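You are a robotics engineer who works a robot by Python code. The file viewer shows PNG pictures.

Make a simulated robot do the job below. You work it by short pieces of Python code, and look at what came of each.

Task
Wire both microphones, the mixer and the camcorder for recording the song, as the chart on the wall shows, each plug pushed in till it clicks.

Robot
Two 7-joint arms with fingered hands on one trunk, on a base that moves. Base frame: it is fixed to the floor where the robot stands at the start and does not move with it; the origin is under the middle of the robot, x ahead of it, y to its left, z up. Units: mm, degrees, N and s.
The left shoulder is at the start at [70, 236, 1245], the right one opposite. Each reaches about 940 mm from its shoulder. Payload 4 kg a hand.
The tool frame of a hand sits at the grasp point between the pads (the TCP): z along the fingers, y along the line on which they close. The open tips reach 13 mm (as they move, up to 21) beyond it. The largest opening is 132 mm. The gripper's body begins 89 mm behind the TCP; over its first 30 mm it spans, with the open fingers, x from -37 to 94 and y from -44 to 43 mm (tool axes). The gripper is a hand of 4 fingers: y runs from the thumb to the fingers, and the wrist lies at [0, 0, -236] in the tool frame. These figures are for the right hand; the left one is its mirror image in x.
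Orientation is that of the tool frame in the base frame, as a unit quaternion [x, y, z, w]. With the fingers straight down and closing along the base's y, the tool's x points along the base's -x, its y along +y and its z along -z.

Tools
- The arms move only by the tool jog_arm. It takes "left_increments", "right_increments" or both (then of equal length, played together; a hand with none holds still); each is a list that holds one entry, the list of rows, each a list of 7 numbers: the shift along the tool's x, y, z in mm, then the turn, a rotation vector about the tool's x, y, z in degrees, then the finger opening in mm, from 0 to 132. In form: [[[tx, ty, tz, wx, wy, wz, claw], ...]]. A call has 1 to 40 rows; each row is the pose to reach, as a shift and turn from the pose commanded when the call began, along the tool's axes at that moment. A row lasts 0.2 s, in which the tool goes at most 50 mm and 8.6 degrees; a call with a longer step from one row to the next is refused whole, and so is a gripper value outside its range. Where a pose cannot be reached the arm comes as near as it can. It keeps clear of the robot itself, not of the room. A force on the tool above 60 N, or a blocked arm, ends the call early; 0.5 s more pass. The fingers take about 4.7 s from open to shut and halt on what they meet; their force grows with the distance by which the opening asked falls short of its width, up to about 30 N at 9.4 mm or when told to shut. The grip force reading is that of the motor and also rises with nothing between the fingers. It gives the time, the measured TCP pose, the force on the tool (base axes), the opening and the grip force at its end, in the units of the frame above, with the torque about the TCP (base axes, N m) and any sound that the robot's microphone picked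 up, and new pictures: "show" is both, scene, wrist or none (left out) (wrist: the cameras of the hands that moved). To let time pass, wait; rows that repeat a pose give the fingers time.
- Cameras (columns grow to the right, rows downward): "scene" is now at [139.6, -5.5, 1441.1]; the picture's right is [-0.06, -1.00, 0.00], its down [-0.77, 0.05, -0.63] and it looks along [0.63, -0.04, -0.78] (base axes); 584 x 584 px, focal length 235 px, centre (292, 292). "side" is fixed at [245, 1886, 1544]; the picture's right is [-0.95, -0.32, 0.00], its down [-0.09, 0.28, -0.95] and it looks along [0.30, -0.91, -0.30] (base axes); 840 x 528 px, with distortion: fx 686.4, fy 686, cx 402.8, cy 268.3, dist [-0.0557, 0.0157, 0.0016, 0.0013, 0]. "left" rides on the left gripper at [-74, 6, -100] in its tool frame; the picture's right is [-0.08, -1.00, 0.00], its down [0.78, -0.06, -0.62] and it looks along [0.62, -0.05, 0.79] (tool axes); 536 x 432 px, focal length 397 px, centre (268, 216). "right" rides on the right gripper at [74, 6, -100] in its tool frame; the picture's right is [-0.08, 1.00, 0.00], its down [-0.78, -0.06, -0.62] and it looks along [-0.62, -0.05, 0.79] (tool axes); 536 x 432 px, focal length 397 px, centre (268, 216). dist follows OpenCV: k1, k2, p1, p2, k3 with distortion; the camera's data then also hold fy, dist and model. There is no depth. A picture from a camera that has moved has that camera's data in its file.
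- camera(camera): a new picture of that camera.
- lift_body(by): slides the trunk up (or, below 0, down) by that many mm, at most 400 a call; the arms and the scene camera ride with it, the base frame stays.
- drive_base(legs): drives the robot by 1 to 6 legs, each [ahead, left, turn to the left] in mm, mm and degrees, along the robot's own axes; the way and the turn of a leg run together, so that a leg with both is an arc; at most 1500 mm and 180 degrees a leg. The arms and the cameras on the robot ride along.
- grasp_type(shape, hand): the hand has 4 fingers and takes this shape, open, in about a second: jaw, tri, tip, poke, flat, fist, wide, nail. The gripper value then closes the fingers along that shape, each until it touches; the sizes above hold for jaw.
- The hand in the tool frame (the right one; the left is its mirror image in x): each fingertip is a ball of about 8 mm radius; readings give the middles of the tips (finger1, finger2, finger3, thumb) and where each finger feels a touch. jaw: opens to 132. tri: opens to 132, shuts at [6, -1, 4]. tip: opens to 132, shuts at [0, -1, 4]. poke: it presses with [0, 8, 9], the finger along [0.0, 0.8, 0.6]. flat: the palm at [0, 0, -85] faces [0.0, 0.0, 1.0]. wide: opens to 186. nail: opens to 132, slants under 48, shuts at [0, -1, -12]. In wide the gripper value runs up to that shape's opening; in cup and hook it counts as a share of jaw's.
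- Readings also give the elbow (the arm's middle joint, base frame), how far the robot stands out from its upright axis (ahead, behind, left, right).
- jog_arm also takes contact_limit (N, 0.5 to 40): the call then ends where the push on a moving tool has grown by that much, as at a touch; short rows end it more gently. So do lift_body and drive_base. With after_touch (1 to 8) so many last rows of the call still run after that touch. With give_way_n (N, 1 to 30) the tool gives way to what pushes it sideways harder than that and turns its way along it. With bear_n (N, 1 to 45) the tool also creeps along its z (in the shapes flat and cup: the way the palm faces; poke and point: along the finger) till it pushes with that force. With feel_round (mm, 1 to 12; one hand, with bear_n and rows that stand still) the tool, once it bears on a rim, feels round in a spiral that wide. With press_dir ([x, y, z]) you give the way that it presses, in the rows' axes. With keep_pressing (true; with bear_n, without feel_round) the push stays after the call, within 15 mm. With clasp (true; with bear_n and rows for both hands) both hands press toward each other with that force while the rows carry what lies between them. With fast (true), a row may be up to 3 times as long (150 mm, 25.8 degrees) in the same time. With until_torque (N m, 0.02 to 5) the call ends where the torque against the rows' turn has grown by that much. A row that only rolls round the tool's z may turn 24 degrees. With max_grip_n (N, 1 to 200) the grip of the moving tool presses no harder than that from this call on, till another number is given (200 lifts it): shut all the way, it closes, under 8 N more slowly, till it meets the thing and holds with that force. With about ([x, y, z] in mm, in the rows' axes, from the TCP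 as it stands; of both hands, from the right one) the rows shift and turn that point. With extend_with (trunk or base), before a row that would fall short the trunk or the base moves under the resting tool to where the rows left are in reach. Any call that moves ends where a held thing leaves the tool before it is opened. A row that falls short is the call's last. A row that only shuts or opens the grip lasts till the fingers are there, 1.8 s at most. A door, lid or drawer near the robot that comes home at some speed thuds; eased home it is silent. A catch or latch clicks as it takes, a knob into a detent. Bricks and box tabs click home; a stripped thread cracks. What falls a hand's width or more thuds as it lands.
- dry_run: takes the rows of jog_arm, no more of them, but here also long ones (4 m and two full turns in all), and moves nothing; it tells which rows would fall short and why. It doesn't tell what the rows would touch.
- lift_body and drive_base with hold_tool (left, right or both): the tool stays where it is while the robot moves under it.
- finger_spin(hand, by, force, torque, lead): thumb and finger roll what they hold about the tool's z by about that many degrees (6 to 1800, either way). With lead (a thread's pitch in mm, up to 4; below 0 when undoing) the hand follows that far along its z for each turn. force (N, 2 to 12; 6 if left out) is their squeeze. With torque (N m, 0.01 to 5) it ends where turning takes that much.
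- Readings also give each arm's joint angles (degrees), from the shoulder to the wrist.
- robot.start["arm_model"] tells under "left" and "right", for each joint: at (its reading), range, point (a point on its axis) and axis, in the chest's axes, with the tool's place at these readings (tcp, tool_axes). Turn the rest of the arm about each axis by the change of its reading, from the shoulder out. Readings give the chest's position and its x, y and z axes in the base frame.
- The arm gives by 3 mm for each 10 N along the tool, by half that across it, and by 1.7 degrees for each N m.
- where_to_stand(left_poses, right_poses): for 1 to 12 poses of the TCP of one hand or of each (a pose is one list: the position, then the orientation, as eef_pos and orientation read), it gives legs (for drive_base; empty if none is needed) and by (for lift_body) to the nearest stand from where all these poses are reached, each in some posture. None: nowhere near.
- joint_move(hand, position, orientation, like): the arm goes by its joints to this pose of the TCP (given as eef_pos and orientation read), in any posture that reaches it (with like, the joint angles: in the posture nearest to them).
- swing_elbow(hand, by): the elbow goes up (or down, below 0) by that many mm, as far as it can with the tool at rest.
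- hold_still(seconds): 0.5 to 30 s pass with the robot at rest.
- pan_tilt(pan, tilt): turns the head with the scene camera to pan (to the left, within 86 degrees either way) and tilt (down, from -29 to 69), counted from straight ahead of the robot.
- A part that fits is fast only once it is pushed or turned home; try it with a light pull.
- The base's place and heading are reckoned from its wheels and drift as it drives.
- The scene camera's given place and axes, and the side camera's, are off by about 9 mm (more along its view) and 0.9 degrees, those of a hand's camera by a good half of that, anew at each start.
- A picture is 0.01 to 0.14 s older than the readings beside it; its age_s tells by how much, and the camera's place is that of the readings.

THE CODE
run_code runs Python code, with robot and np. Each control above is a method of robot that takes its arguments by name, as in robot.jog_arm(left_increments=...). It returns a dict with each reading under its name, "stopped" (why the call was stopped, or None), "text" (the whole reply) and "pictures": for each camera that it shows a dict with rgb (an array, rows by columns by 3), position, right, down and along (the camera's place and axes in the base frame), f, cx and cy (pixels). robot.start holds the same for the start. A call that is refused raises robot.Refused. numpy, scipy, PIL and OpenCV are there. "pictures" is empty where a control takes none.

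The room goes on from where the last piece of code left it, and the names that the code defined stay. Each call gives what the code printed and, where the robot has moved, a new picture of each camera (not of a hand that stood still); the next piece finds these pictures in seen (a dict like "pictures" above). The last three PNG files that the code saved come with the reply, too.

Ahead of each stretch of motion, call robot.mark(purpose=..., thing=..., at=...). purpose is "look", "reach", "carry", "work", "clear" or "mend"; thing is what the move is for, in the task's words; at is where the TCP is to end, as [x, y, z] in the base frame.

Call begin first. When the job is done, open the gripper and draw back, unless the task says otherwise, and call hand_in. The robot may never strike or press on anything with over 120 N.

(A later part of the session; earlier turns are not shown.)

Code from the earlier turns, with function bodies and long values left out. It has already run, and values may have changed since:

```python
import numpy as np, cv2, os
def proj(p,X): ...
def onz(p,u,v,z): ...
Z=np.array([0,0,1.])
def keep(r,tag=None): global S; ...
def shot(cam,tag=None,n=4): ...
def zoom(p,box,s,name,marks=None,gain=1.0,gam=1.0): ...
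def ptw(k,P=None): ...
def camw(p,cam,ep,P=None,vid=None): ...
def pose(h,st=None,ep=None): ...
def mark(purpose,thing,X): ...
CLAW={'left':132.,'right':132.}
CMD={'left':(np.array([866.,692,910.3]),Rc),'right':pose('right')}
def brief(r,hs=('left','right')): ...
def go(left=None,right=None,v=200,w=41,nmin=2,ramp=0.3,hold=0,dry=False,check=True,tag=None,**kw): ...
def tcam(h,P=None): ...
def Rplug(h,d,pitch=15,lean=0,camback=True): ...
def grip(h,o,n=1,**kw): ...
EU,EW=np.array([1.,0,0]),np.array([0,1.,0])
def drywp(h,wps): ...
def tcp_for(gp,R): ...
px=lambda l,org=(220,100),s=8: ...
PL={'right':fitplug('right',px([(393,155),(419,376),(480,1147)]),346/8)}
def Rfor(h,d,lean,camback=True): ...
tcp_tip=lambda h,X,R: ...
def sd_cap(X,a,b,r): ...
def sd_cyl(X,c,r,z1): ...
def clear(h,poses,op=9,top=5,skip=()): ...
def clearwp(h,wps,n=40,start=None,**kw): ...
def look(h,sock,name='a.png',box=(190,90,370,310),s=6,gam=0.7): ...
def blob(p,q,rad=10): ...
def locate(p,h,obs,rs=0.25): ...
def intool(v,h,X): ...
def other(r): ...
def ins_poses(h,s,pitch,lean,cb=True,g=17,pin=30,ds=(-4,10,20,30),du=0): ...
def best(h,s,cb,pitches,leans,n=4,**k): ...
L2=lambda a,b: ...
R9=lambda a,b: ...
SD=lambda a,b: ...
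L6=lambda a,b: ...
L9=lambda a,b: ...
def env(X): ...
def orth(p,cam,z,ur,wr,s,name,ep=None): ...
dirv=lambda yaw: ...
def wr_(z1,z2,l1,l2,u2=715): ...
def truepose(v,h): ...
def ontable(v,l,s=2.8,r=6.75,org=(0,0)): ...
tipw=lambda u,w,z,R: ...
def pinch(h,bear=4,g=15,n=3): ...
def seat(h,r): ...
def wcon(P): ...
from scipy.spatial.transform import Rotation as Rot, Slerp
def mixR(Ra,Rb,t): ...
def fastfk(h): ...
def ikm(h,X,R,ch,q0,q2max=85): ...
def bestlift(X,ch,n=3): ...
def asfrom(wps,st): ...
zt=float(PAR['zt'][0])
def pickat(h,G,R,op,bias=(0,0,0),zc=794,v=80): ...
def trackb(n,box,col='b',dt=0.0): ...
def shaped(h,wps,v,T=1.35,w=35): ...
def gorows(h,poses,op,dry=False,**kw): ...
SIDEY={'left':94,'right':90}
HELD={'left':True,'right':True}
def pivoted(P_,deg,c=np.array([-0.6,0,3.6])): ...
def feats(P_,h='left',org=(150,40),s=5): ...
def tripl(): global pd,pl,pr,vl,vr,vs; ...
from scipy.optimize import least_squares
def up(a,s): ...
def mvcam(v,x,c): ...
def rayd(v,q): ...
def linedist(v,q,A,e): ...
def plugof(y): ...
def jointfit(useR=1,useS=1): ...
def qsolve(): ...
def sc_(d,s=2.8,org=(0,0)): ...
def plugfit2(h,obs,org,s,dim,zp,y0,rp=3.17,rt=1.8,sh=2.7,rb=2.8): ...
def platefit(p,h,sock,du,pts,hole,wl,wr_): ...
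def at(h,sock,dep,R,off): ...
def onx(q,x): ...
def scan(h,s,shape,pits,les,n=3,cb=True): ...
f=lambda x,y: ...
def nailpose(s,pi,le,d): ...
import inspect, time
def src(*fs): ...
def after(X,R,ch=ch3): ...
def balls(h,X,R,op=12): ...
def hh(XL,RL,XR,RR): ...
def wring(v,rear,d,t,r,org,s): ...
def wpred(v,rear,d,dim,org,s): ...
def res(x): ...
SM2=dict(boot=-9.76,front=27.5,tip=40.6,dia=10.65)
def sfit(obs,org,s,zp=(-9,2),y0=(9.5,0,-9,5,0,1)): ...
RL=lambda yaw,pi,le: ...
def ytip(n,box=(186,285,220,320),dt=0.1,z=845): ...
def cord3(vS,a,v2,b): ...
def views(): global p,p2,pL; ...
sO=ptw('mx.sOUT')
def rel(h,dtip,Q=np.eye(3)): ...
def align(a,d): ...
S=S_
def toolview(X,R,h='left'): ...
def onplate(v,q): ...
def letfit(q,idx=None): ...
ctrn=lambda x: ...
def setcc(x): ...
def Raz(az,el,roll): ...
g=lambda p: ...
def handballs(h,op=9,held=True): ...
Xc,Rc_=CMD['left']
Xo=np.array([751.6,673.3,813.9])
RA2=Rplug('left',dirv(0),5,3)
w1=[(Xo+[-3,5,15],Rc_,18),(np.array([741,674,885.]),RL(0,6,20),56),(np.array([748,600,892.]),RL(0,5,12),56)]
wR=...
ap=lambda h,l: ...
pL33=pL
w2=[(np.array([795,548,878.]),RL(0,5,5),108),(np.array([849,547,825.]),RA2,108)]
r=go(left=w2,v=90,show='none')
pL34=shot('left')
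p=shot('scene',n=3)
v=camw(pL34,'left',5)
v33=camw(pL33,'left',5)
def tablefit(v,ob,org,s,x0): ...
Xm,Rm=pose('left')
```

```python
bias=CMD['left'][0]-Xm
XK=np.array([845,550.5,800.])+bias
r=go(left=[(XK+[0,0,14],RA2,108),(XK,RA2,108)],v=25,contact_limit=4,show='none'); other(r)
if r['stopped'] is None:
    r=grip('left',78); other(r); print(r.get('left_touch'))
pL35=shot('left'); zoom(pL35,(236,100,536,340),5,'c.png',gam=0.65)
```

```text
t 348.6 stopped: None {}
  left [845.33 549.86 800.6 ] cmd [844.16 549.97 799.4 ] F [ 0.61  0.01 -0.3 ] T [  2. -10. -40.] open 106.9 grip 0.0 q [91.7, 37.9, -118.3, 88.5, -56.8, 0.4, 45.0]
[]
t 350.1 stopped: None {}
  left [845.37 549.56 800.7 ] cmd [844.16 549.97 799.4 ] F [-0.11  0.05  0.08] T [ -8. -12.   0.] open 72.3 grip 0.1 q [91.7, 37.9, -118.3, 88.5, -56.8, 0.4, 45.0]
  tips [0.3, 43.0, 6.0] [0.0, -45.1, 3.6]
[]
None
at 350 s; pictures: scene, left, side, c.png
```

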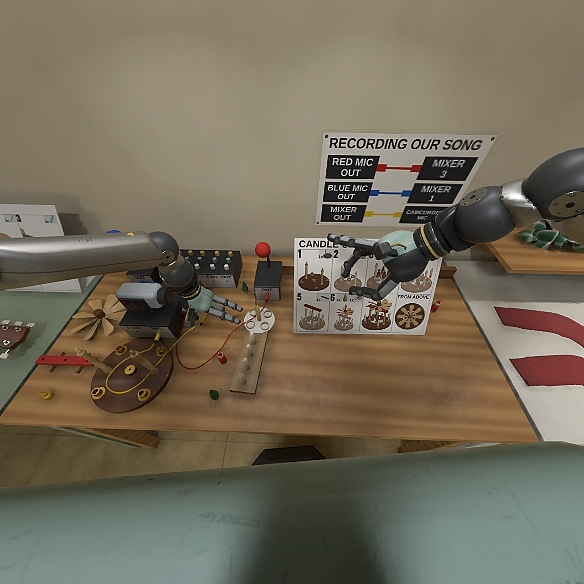

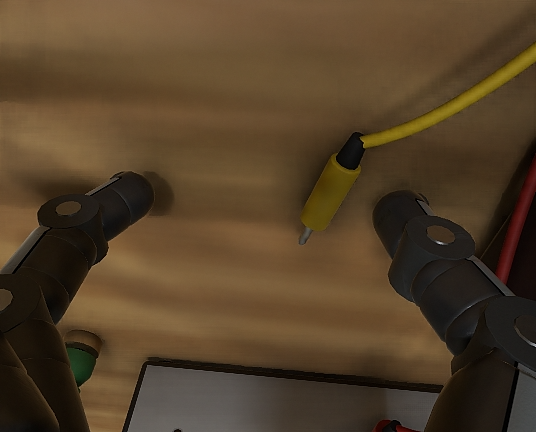

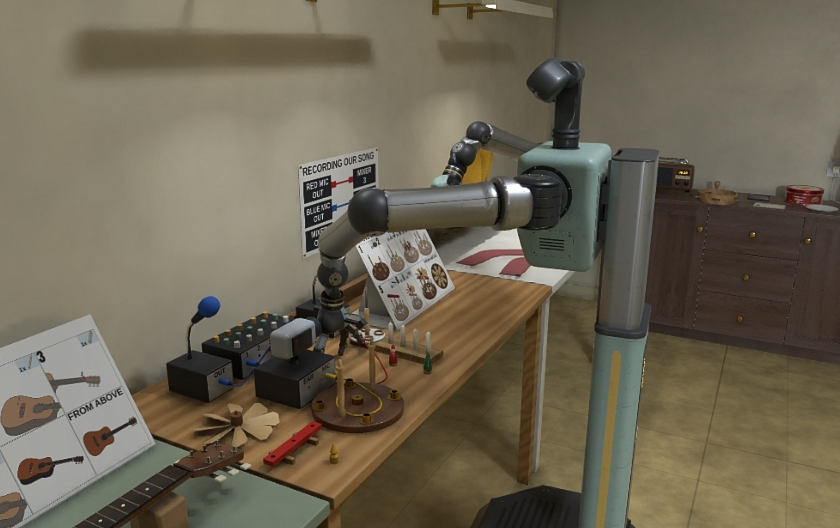

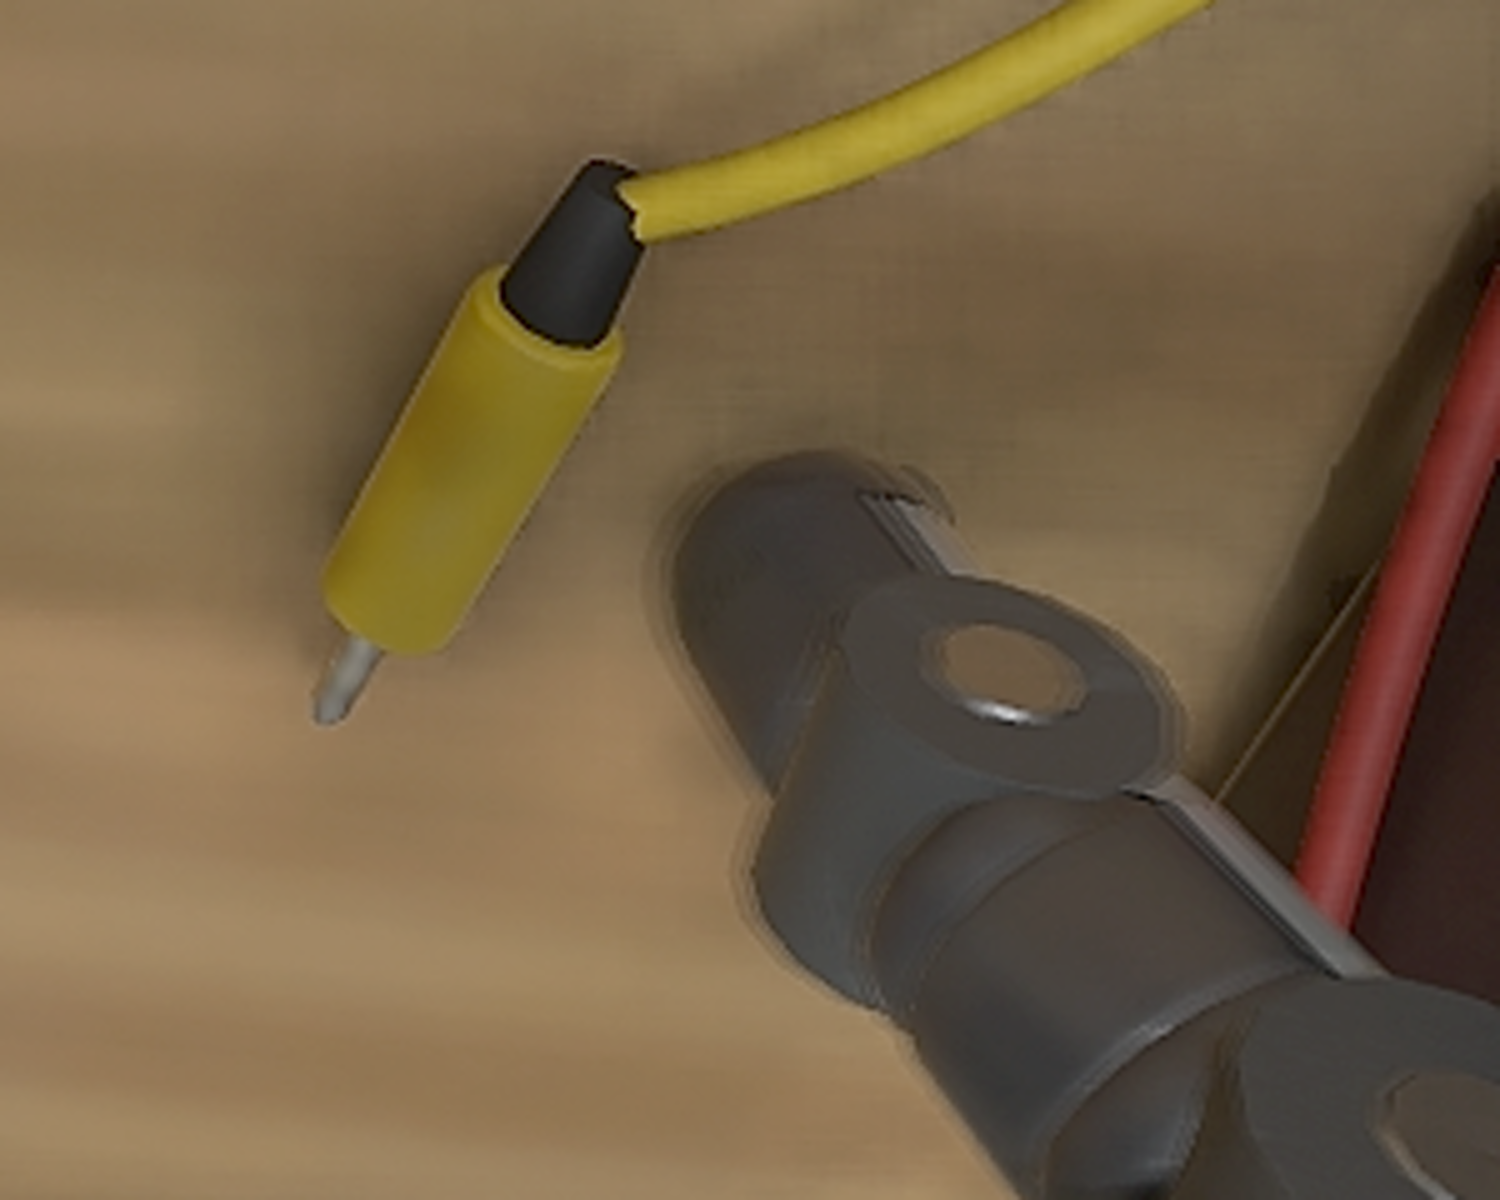

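```python
v=camw(pL35,'left',5)
xa=tablefit(v,{'bootTop':158,'rearL':473,'rearR':625,'rearY':317,'frontBot':656,'frontL':322,'frontR':459,'tipBot':727,'tipX':333},(236,100),5,(835,575,-10))
pL36=shot('left'); zoom(pL36,(236,100,536,400),4,'c.png',gam=0.65)
for yaw in(-5,-10,-15):
    for w_ in(553,558):
        R=Rplug('left',dirv(yaw),5,2.5); print(yaw,w_,clear('left',[(np.array([838,w_,781.]),R)],op=48,top=3,skip=('table',)))
```

```text
rear,yaw,dz,pitch [830.31 573.72 -13.03  -0.46   0.11] [-0.6 -0.4  0.6  0.7  0.3 -0.  -0.2 -0.2  0.1 -0.7  0.1]
-5 553 [(7.4, 'cc', 'thumb', 0), (8.2, 'disc', 'side-1', 0), (23.0, 'rings', 'side+1', 0)]
-5 558 [(2.4, 'cc', 'thumb', 0), (13.2, 'disc', 'side-1', 0), (27.1, 'lens', 'palm', 0)]
-10 553 [(6.7, 'disc', 'side-1', 0), (7.8, 'cc', 'thumb', 0), (23.8, 'rings', 'side-1', 0)]
-10 558 [(2.8, 'cc', 'thumb', 0), (11.7, 'disc', 'side-1', 0), (26.4, 'lens', 'palm', 0)]
-15 553 [(7.1, 'disc', 'side-1', 0), (8.7, 'cc', 'thumb', 0), (20.0, 'rings', 'side-1', 0)]
-15 558 [(3.7, 'cc', 'thumb', 0), (12.1, 'disc', 'side-1', 0), (24.7, 'rings', 'side-1', 0)]
at 350 s; pictures: c.png
```

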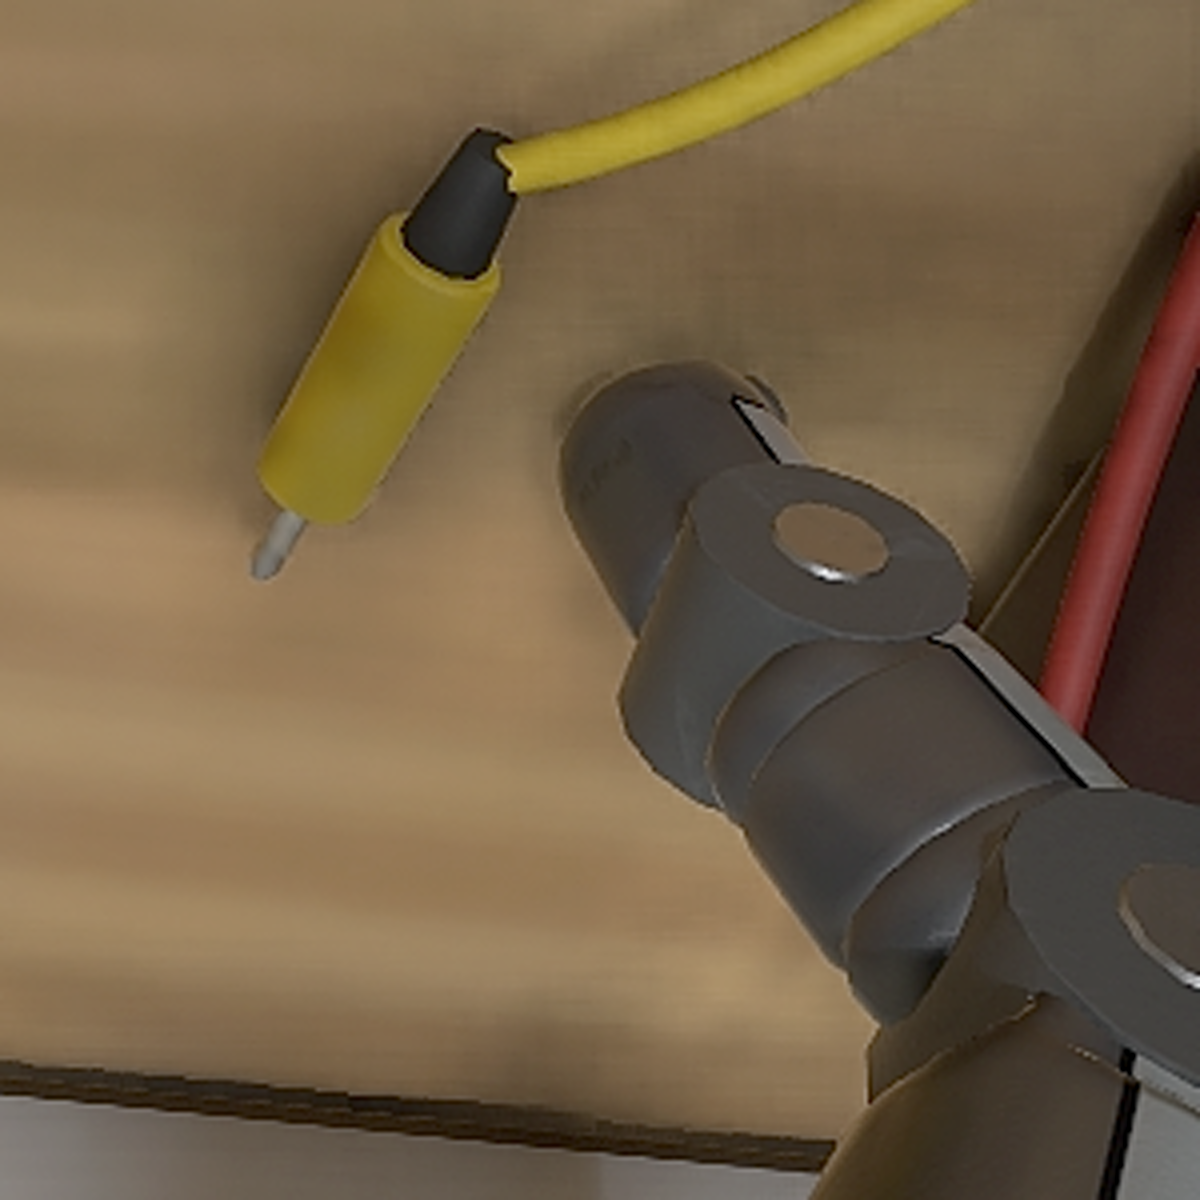

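```python
vS=camw(p,'scene',5)
RC=cord3(v33,px([(340,5),(262,115),(222,230),(172,350),(115,418),(30,485)],(0,0),2.8),vS,px([(620,905),(700,830),(745,780),(785,715),(830,650),(880,608),(945,570),(1030,515)],(140,260),9)); print(RC.round(1))
_env2=env
def env(X):
    E=_env2(X); E['redcord']=np.min([sd_cap(X,RC[i,:3],RC[i+1,:3],2) for i in range(len(RC)-1)],0); return E
for yaw in(0,-7,-14):
    for u_ in(835,850,865):
        R=Rplug('left',dirv(yaw),5,2.5); print(yaw,u_,clear('left',[(np.array([u_,561,777.]),R)],op=18,top=3,skip=('table',)))
```

```text
[[722.5 501.5 786.6   0. ]
 [742.1 485.3 792.5   0. ]
 [764.5 474.4 797.8   0.2]
 [791.  459.5 803.7   0. ]
 [813.6 437.9 802.9   0.1]
 [839.4 407.  804.    0.1]]
0 835 [(6.6, 'redcord', 'side+1', 0), (7.6, 'cc', 'thumb', 0), (18.7, 'disc', 'side-1', 0)]
0 850 [(7.6, 'cc', 'thumb', 0), (15.6, 'redcord', 'side+1', 0), (17.6, 'disc', 'side+1', 0)]
0 865 [(7.7, 'cc', 'thumb', 0), (16.6, 'disc', 'side+1', 0), (25.3, 'lens', 'palm', 0)]
-7 835 [(1.6, 'redcord', 'side+1', 0), (7.5, 'cc', 'thumb', 0), (15.1, 'disc', 'side-1', 0)]
-7 850 [(7.6, 'cc', 'thumb', 0), (10.4, 'redcord', 'side+1', 0), (17.5, 'disc', 'side-1', 0)]
-7 865 [(7.6, 'cc', 'thumb', 0), (19.8, 'redcord', 'side+1', 0), (20.9, 'disc', 'side+1', 0)]
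-14 835 [(-0.4, 'redcord', 'side+1', 0), (8.3, 'cc', 'thumb', 0), (15.1, 'disc', 'side-1', 0)]
-14 850 [(6.9, 'redcord', 'side+1', 0), (8.3, 'cc', 'thumb', 0), (15.0, 'disc', 'side-1', 0)]
-14 865 [(8.4, 'cc', 'thumb', 0), (15.8, 'redcord', 'side+1', 0), (17.8, 'disc', 'side-1', 0)]
at 350 s; pictures: none, as the robot has not moved
```

```python
RK=Rplug('left',dirv(-4),5,2.5); p0,R0=CMD['left']; bias=p0-pose('left')[0]
seq=[((843,550.5,800.3),73),((840,551.5,799.8),68),((838,552.5,798.5),63),((836.5,553,795.5),58),((836,553.5,791.5),54),((836,554,788.5),50),((836,554,785),46),((836,554.5,783),41),((836,555.5,782),36),((836,557,781.7),31),((836,558.5,781.5),26),((836,560,781.3),22),((836,561,781.2),19),((836,561,781.2),19)]
rows=[]
for i,(X,o) in enumerate(seq):
    R=mixR(R0,RK,min(1,(i+1)/5)); rows.append([*map(float,R0.T@(np.array(X)+bias-p0)),*map(float,Rot.from_matrix(R0.T@R).as_rotvec(degrees=True)),float(o)])
r=keep(robot.jog_arm(left_increments=[rows],contact_limit=4,show='none')); CLAW['left']=19 if r['stopped'] is None else r['left_gripper_width']
CMD['left']=(np.array(seq[-1][0])+bias,RK) if r['stopped'] is None else pose('left'); brief(r,['left']); other(r); print(r['left_fingertips'])
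time.sleep(0.6); pL37=shot('left'); zoom(pL37,(160,130,400,330),6,'c.png',gam=0.65)
```

```text
t 353.6 stopped: None {}
  left [835.6  560.88 780.9 ] cmd [834.78 561.41 779.9 ] F [ 0.32  0.46 -0.2 ] T [  6.  21. -20.] open 17.2 grip 0.0 q [90.1, 39.1, -119.6, 88.6, -54.7, -0.9, 39.7]
[]
[[-23.1, 98.7, -9.2], [0.1, 9.6, -14.9], [23.1, 99.0, -9.0], [0.1, -17.7, -13.7]]
at 354 s; pictures: scene, left, side, c.png
```

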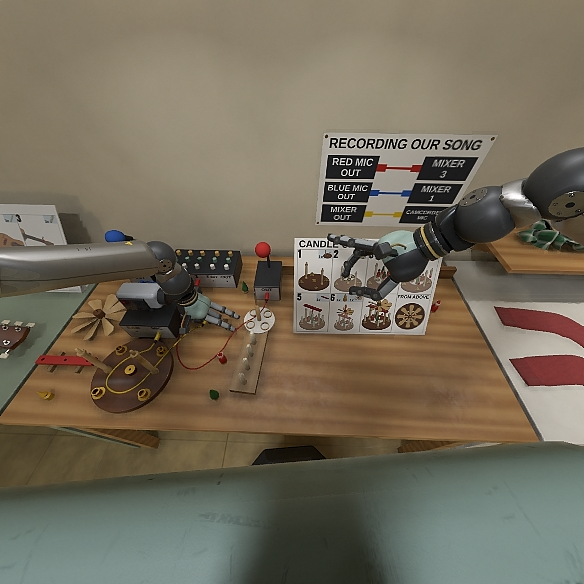

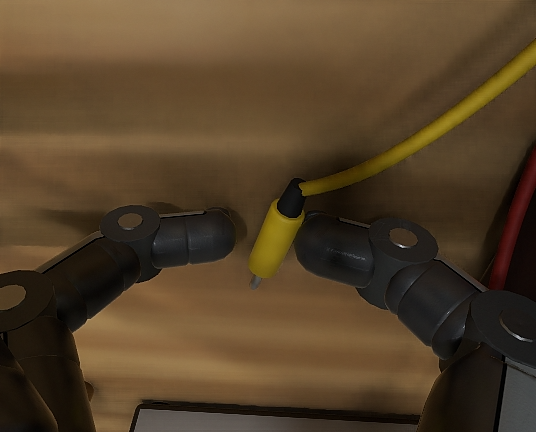

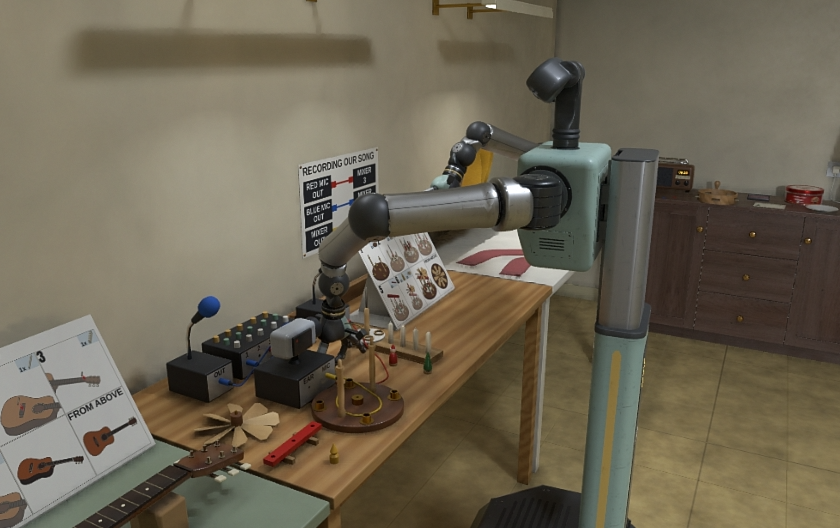

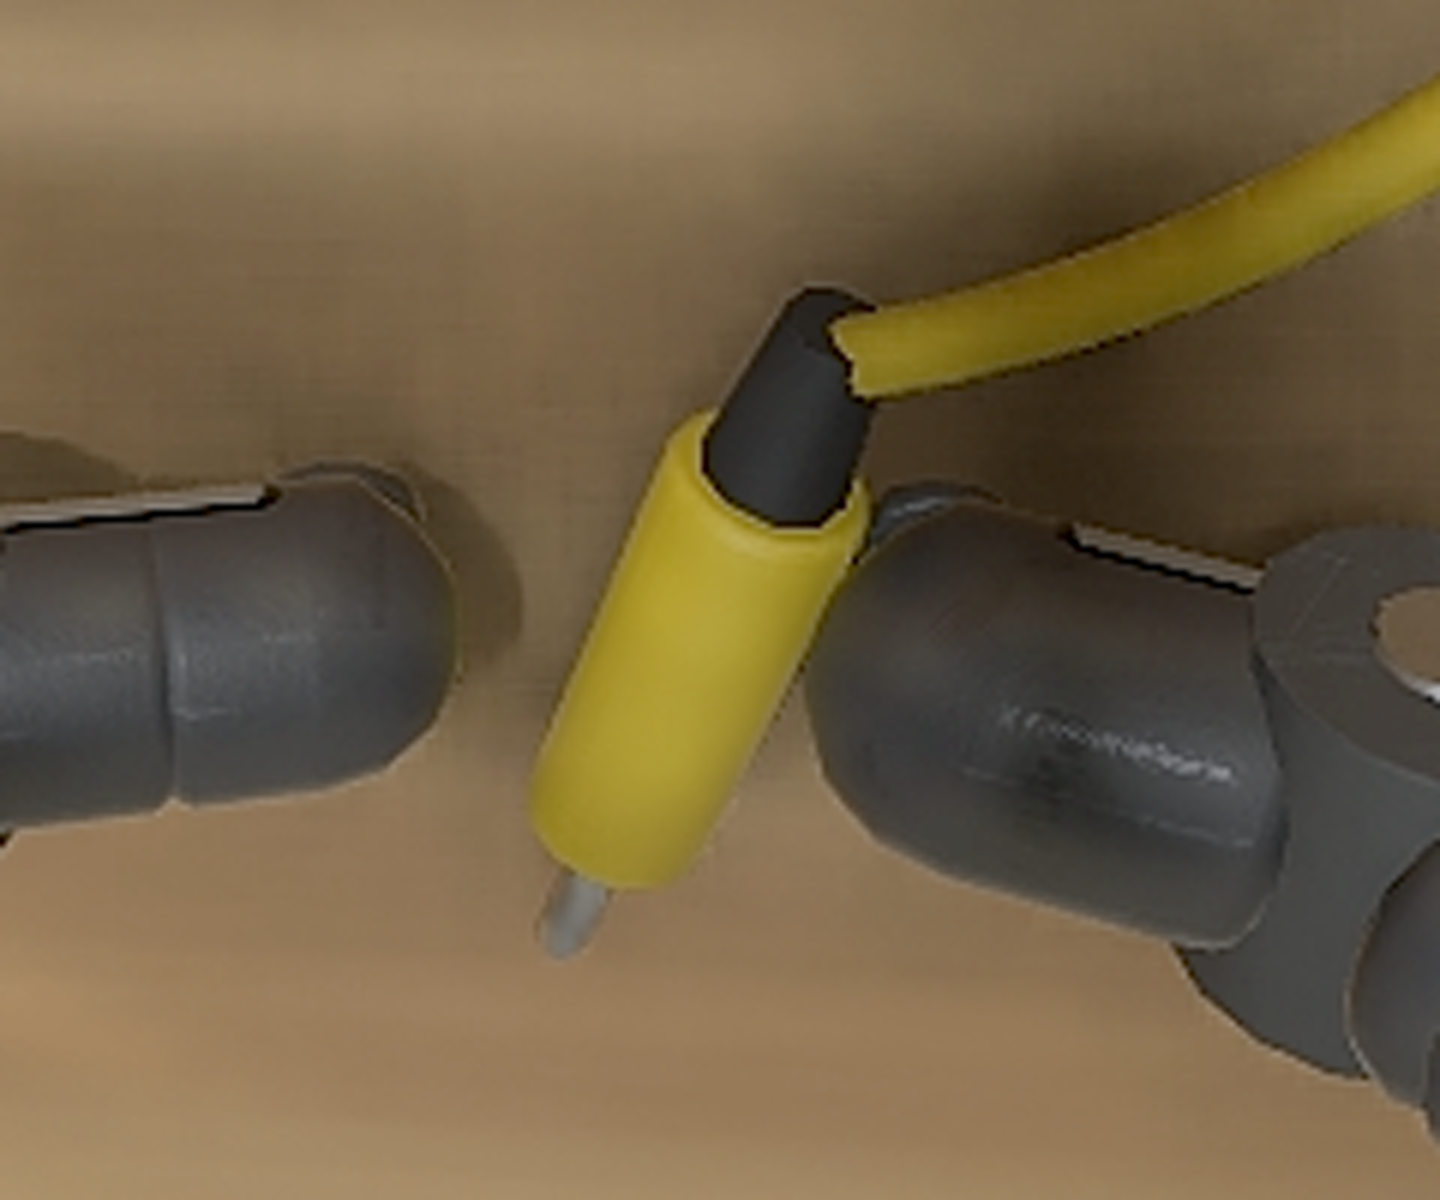

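```python
v=camw(pL37,'left',5)
xa=tablefit(v,{'bootTop':285,'rearL':664,'rearR':872,'rearY':482,'frontBot':889,'frontL':531,'frontR':710,'tipBot':961,'tipX':566},(160,130),6,(828,565,-20))
G=np.array([xa[0],xa[1],zt+5.4])+8.5*dirv(xa[2]); print(G)
for yaw in(-12,-16,xa[2]):
    R=Rplug('left',dirv(yaw),5,2.5); X=G-R@[0,0.5,-9]; print(yaw,X,clear('left',[(X+[0,0,2],R),(X-[0,0,2],R)],op=18,top=3,skip=('table',)))
```

```text
rear,yaw,dz,pitch [825.   567.75 -15.82  -0.91   0.44] [-0.6  0.1  0.2  0.4  1.1 -1.1  0.3 -0.7  0.5 -1.3  0.4]
[833.18 565.43 787.55]
-12 [833.97 565.38 778.57] [(0.1, 'redcord', 'side+1', 0), (3.6, 'cc', 'thumb', 0), (18.8, 'lens', 'palm', 0)]
-16 [833.96 565.32 778.57] [(-0.9, 'redcord', 'side+1', 0), (4.3, 'cc', 'thumb', 0), (18.4, 'lens', 'palm', 0)]
-15.824484530115198 [833.96 565.32 778.57] [(-0.9, 'redcord', 'side+1', 0), (4.3, 'cc', 'thumb', 0), (18.5, 'lens', 'palm', 0)]
at 354 s; pictures: none, as the robot has not moved
```

```python
RK=Rplug('left',dirv(-14),5,2.5); bias=CMD['left'][0]-pose('left')[0]; XK=np.array([834.2,564.6,778.5])+bias
r=go(left=[(XK+[0,0,1.5],RK,19),(XK+[0,0,-5],RK,19)],v=12,w=15,ramp=0.1,contact_limit=3.5,show='none'); other(r); print(r['left_fingertips'],r.get('left_touch'))
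if pose('left')[0][2]<779:
    r=pinch('left',3.5,15,n=2); other(r); print(r.get('left_touch'))
pL38=shot('left'); zoom(pL38,(200,170,330,330),8,'a.png',gam=0.65)
```

```text
t 358.7 stopped: stopped in row 21 (left hand): the force on the tool changed by as much as was asked; the commanded pose now lies on the row's line, as far along as the tool got {'left_touch': [None, None, None, [-2.0, -18.8, -3.9]], 'stopped in row 21 (left hand)': "the force on the tool changed by as much as was asked; the commanded pose now lies on the row's line, as far along as the tool got"}
  left [833.82 563.84 777.6 ] cmd [833.82 563.84 777.6 ] F [-0.12  0.08  1.1 ] T [ 6. 21.  0.] open 18.9 grip 0.0 q [91.5, 38.6, -122.7, 87.9, -52.5, 1.8, 30.0]
["stopped in row 21 (left hand): the force on the tool changed by as much as was asked; the commanded pose now lies on the row's line, as far along as the tool got"]
[[-22.4, 101.9, -12.2], [-0.4, 16.7, -10.7], [23.7, 103.5, -13.3], [-0.5, -19.1, -12.8]] [None, None, None, [-2.0, -18.8, -3.9]]
t 361.2 stopped: None {'left_touch': [[-24.2, 93.7, 1.1], [-0.6, 4.2, -9.6], [21.7, 89.6, 4.1], [0.0, -5.7, -10.4]]}
  left [833.78 562.82 776.4 ] cmd [833.78 562.82 776.4 ] F [0.03 0.02 3.32] T [-472.  139.  -30.] open 4.7 grip 15.2 q [91.2, 38.8, -122.5, 87.4, -52.1, 2.6, 29.5]
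  tips [  0.5   9.  -11.1] [ -0.1 -13.5 -13.1] apart 22.6 angles [17, 19]
[]
[[-24.2, 93.7, 1.1], [-0.6, 4.2, -9.6], [21.7, 89.6, 4.1], [0.0, -5.7, -10.4]]
at 361 s; pictures: scene, left, side, a.png
```

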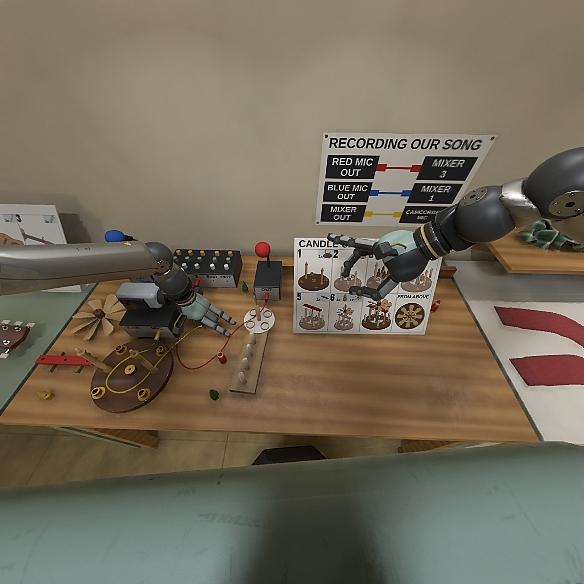

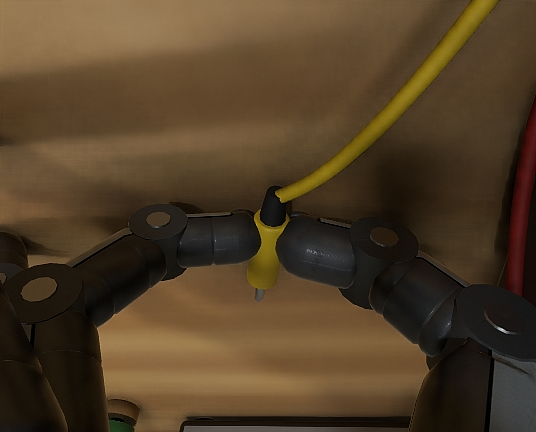

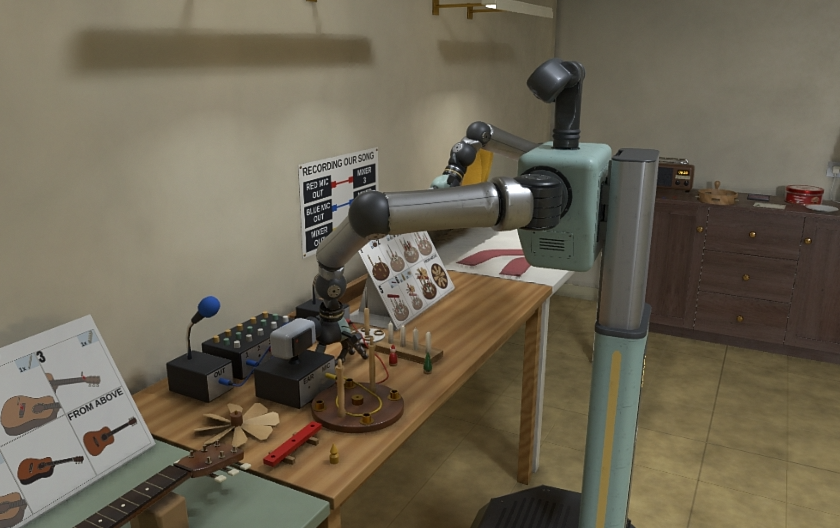

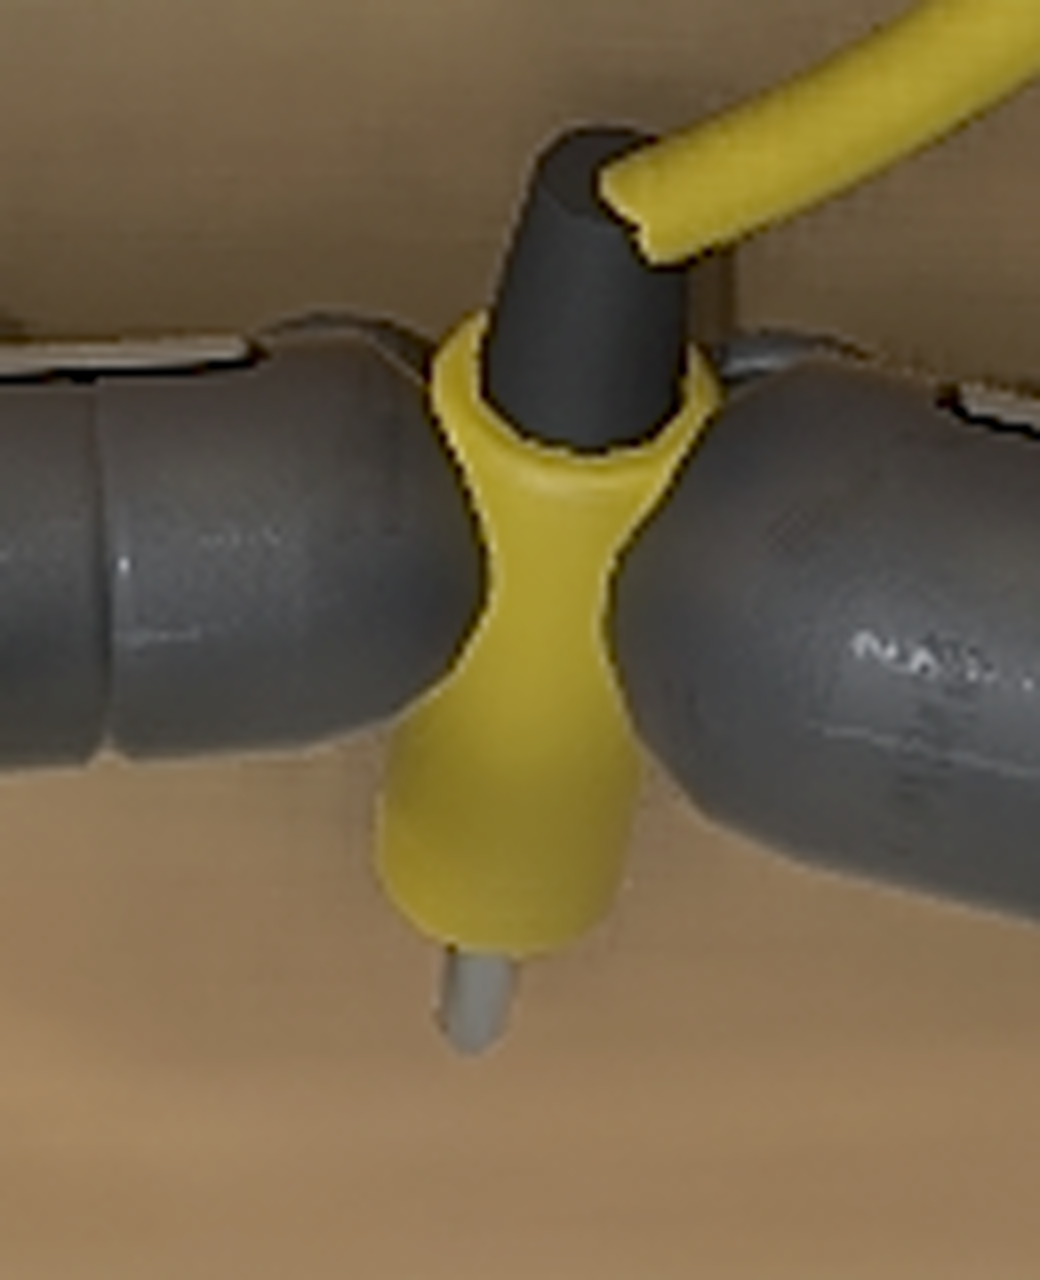

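```python
PL['left']=sfit({'bootTop':128,'rearL':429,'rearR':721,'rearY':399,'frontBot':955,'frontL':379,'frontR':630,'tipBot':1056,'tipX':473},(200,170),8,zp=(-8.5,1))
HELD['left']=True; SIDEY['left']=92
RO=Rfor('left',EU,36); XO=tcp_tip('left',sO-6*EU,RO); print(XO)
mark('carry','yellow lead',XO)
X,R=CMD['left']
w_=[(X+[0,-1,14],RK,0),(np.array([838,553,880.]),RL(-14,5,4),0),(np.array([845,555,1010.]),RL(-14,0,16),0)]
print(clearwp('left',w_,op=8,top=4,skip=('table',)),drywp('left',w_))
r=go(left=w_,v=110,ramp=0.4,show='none'); other(r); seat('left',r)
views()
```

```text
plug [ 7.42 -0.94 -8.27  4.96  1.43] res [-0.2  0.6 -0.2 -0.3  0.8 -0.8 -0.8 -0.5  1.2  0.2]
[948.07 507.91 813.94]
[(5.3, 'redcord', 'side+1', 3), (8.4, 'cc', 'thumb', 0), (15.4, 'lens', 'thumb', 13), (25.5, 'disc', 'side-1', 3)] ['every row is in reach']
t 364.9 stopped: None {'left_touch': [None, [0.7, 4.3, -10.2], None, [-0.2, -6.2, -11.2]]}
  left [ 844.66  553.5  1008.3 ] cmd [ 845.  555. 1010.] F [-0.68 -0.73 -0.5 ] T [13. 43. 20.] open 4.3 grip 15.1 q [115.3, 40.1, -119.9, 85.8, -70.9, 33.5, 26.0]
[]
  tips [  0.5   9.  -11.1] [ -0.1 -13.5 -13.1] apart 22.6 angles [11, 15]
at 365 s; pictures: scene, left, side, a.png, b.png, c.png
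```

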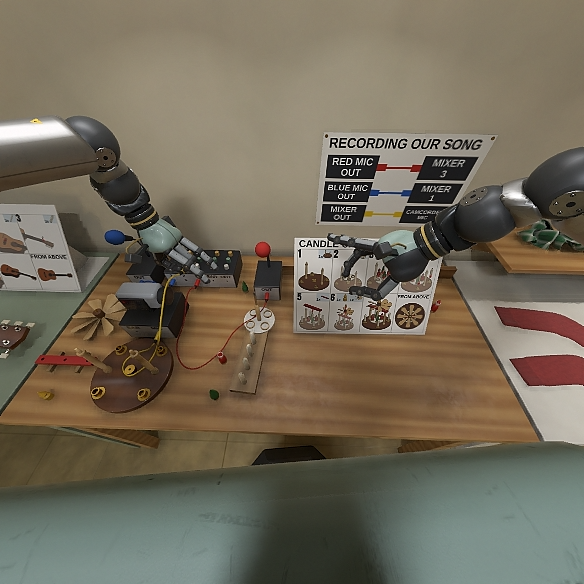

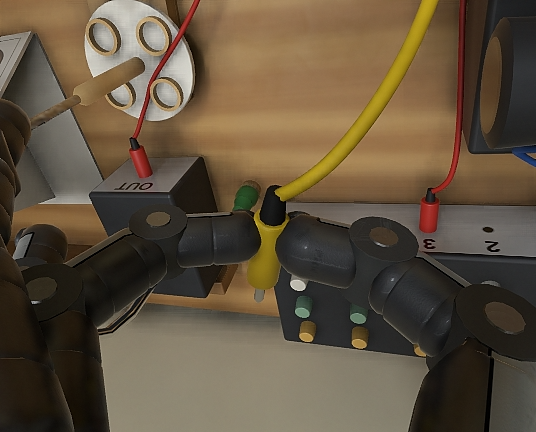

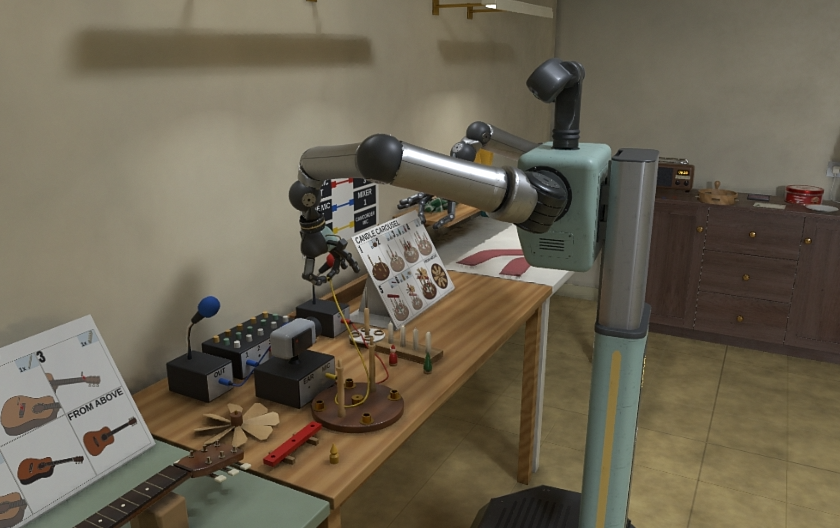

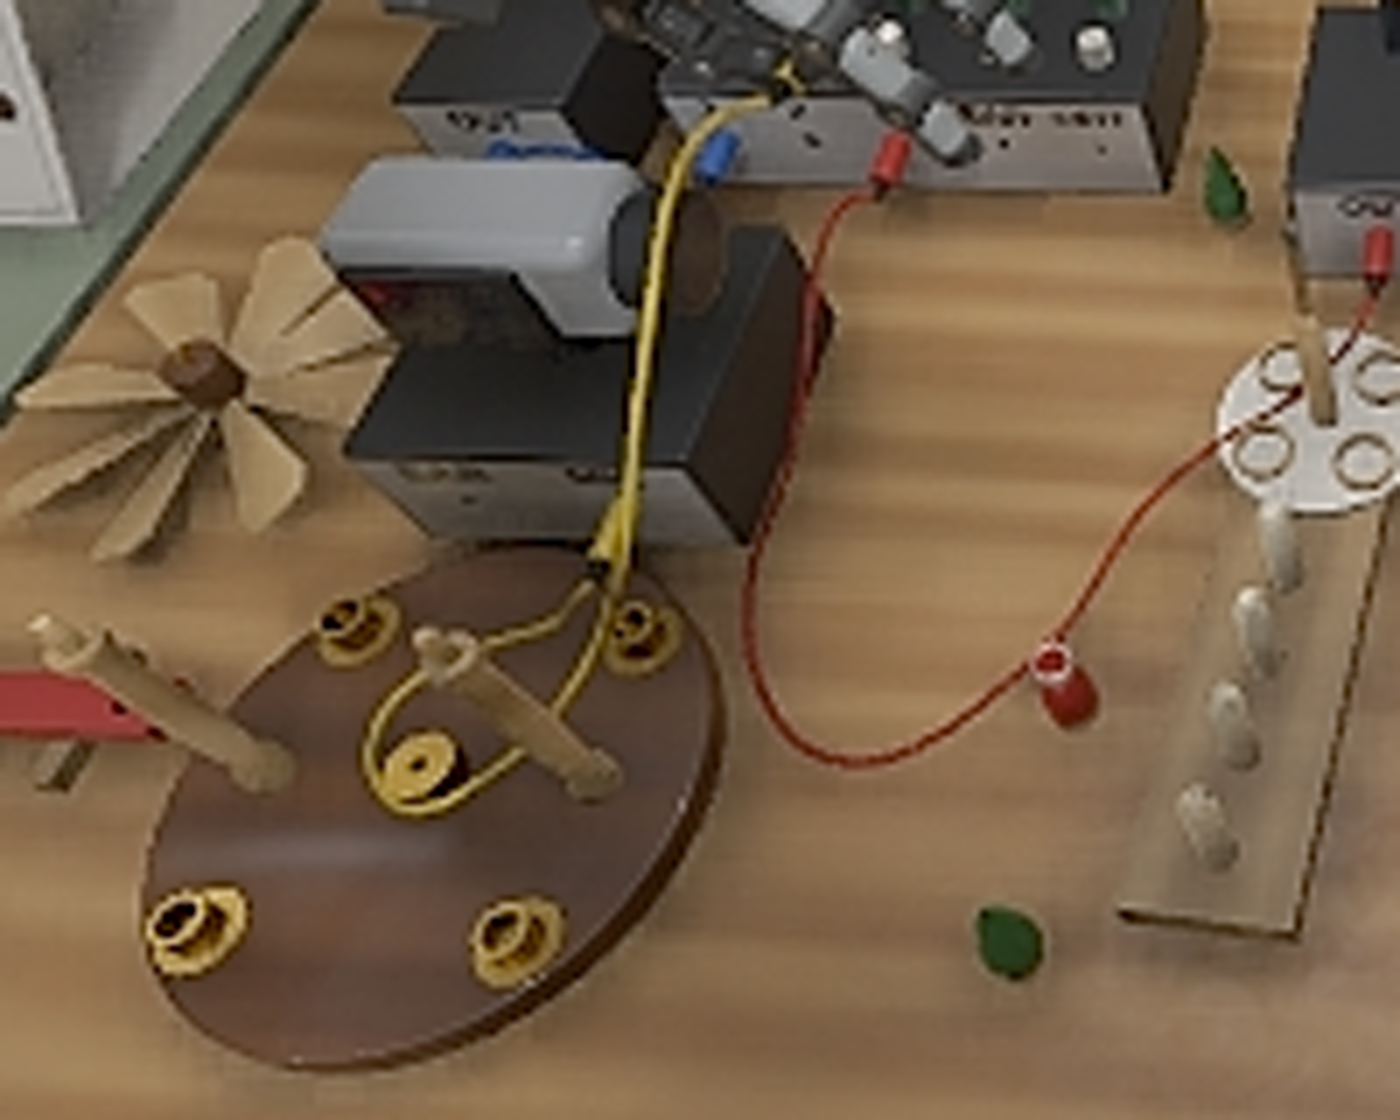

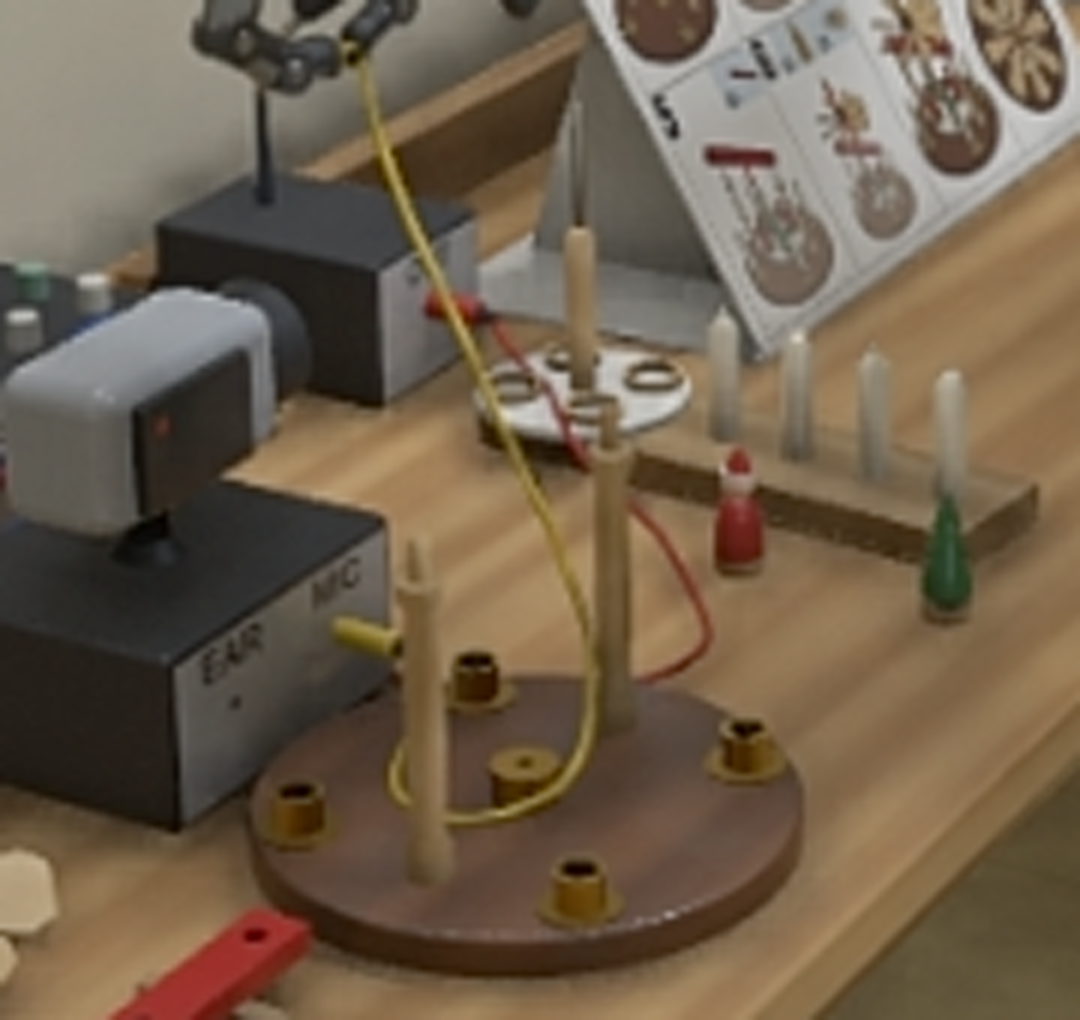

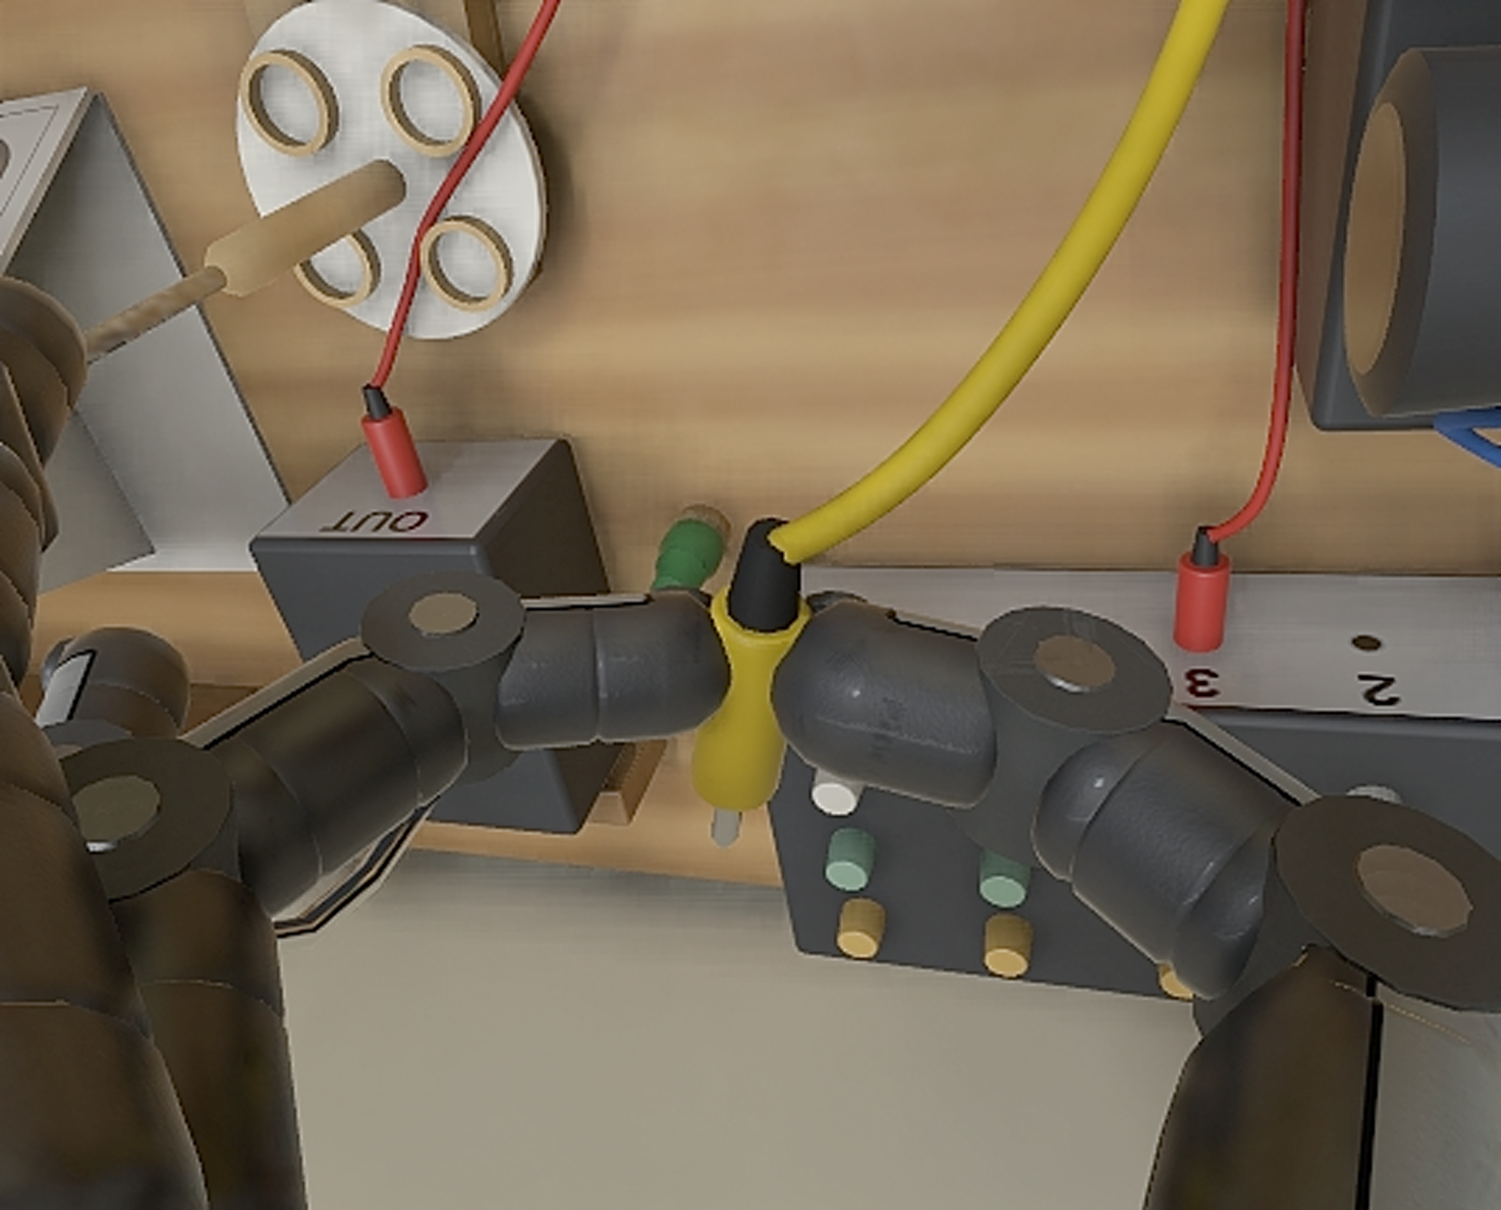

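```python
w_=[(np.array([872,545,1070.]),RL(-10,2,26),0)]
r=go(left=w_,v=25,ramp=0.1,contact_limit=3,show='none'); other(r); seat('left',r)
views()
```

```text
t 368.2 stopped: None {'left_touch': [None, [0.5, 3.9, -10.3], None, [-0.3, -5.5, -11.1]]}
  left [ 870.88  541.82 1069.2 ] cmd [ 872.  545. 1070.] F [ 0.41 -0.03  0.7 ] T [ 31.  -5. -50.] open 4.3 grip 15.0 q [116.4, 39.8, -116.2, 76.9, -72.9, 43.9, 25.0]
[]
  tips [  0.5   9.  -11.1] [ -0.1 -13.5 -13.1] apart 22.6 angles [9, 14]
at 368 s; pictures: scene, left, side, a.png, b.png, c.png
```

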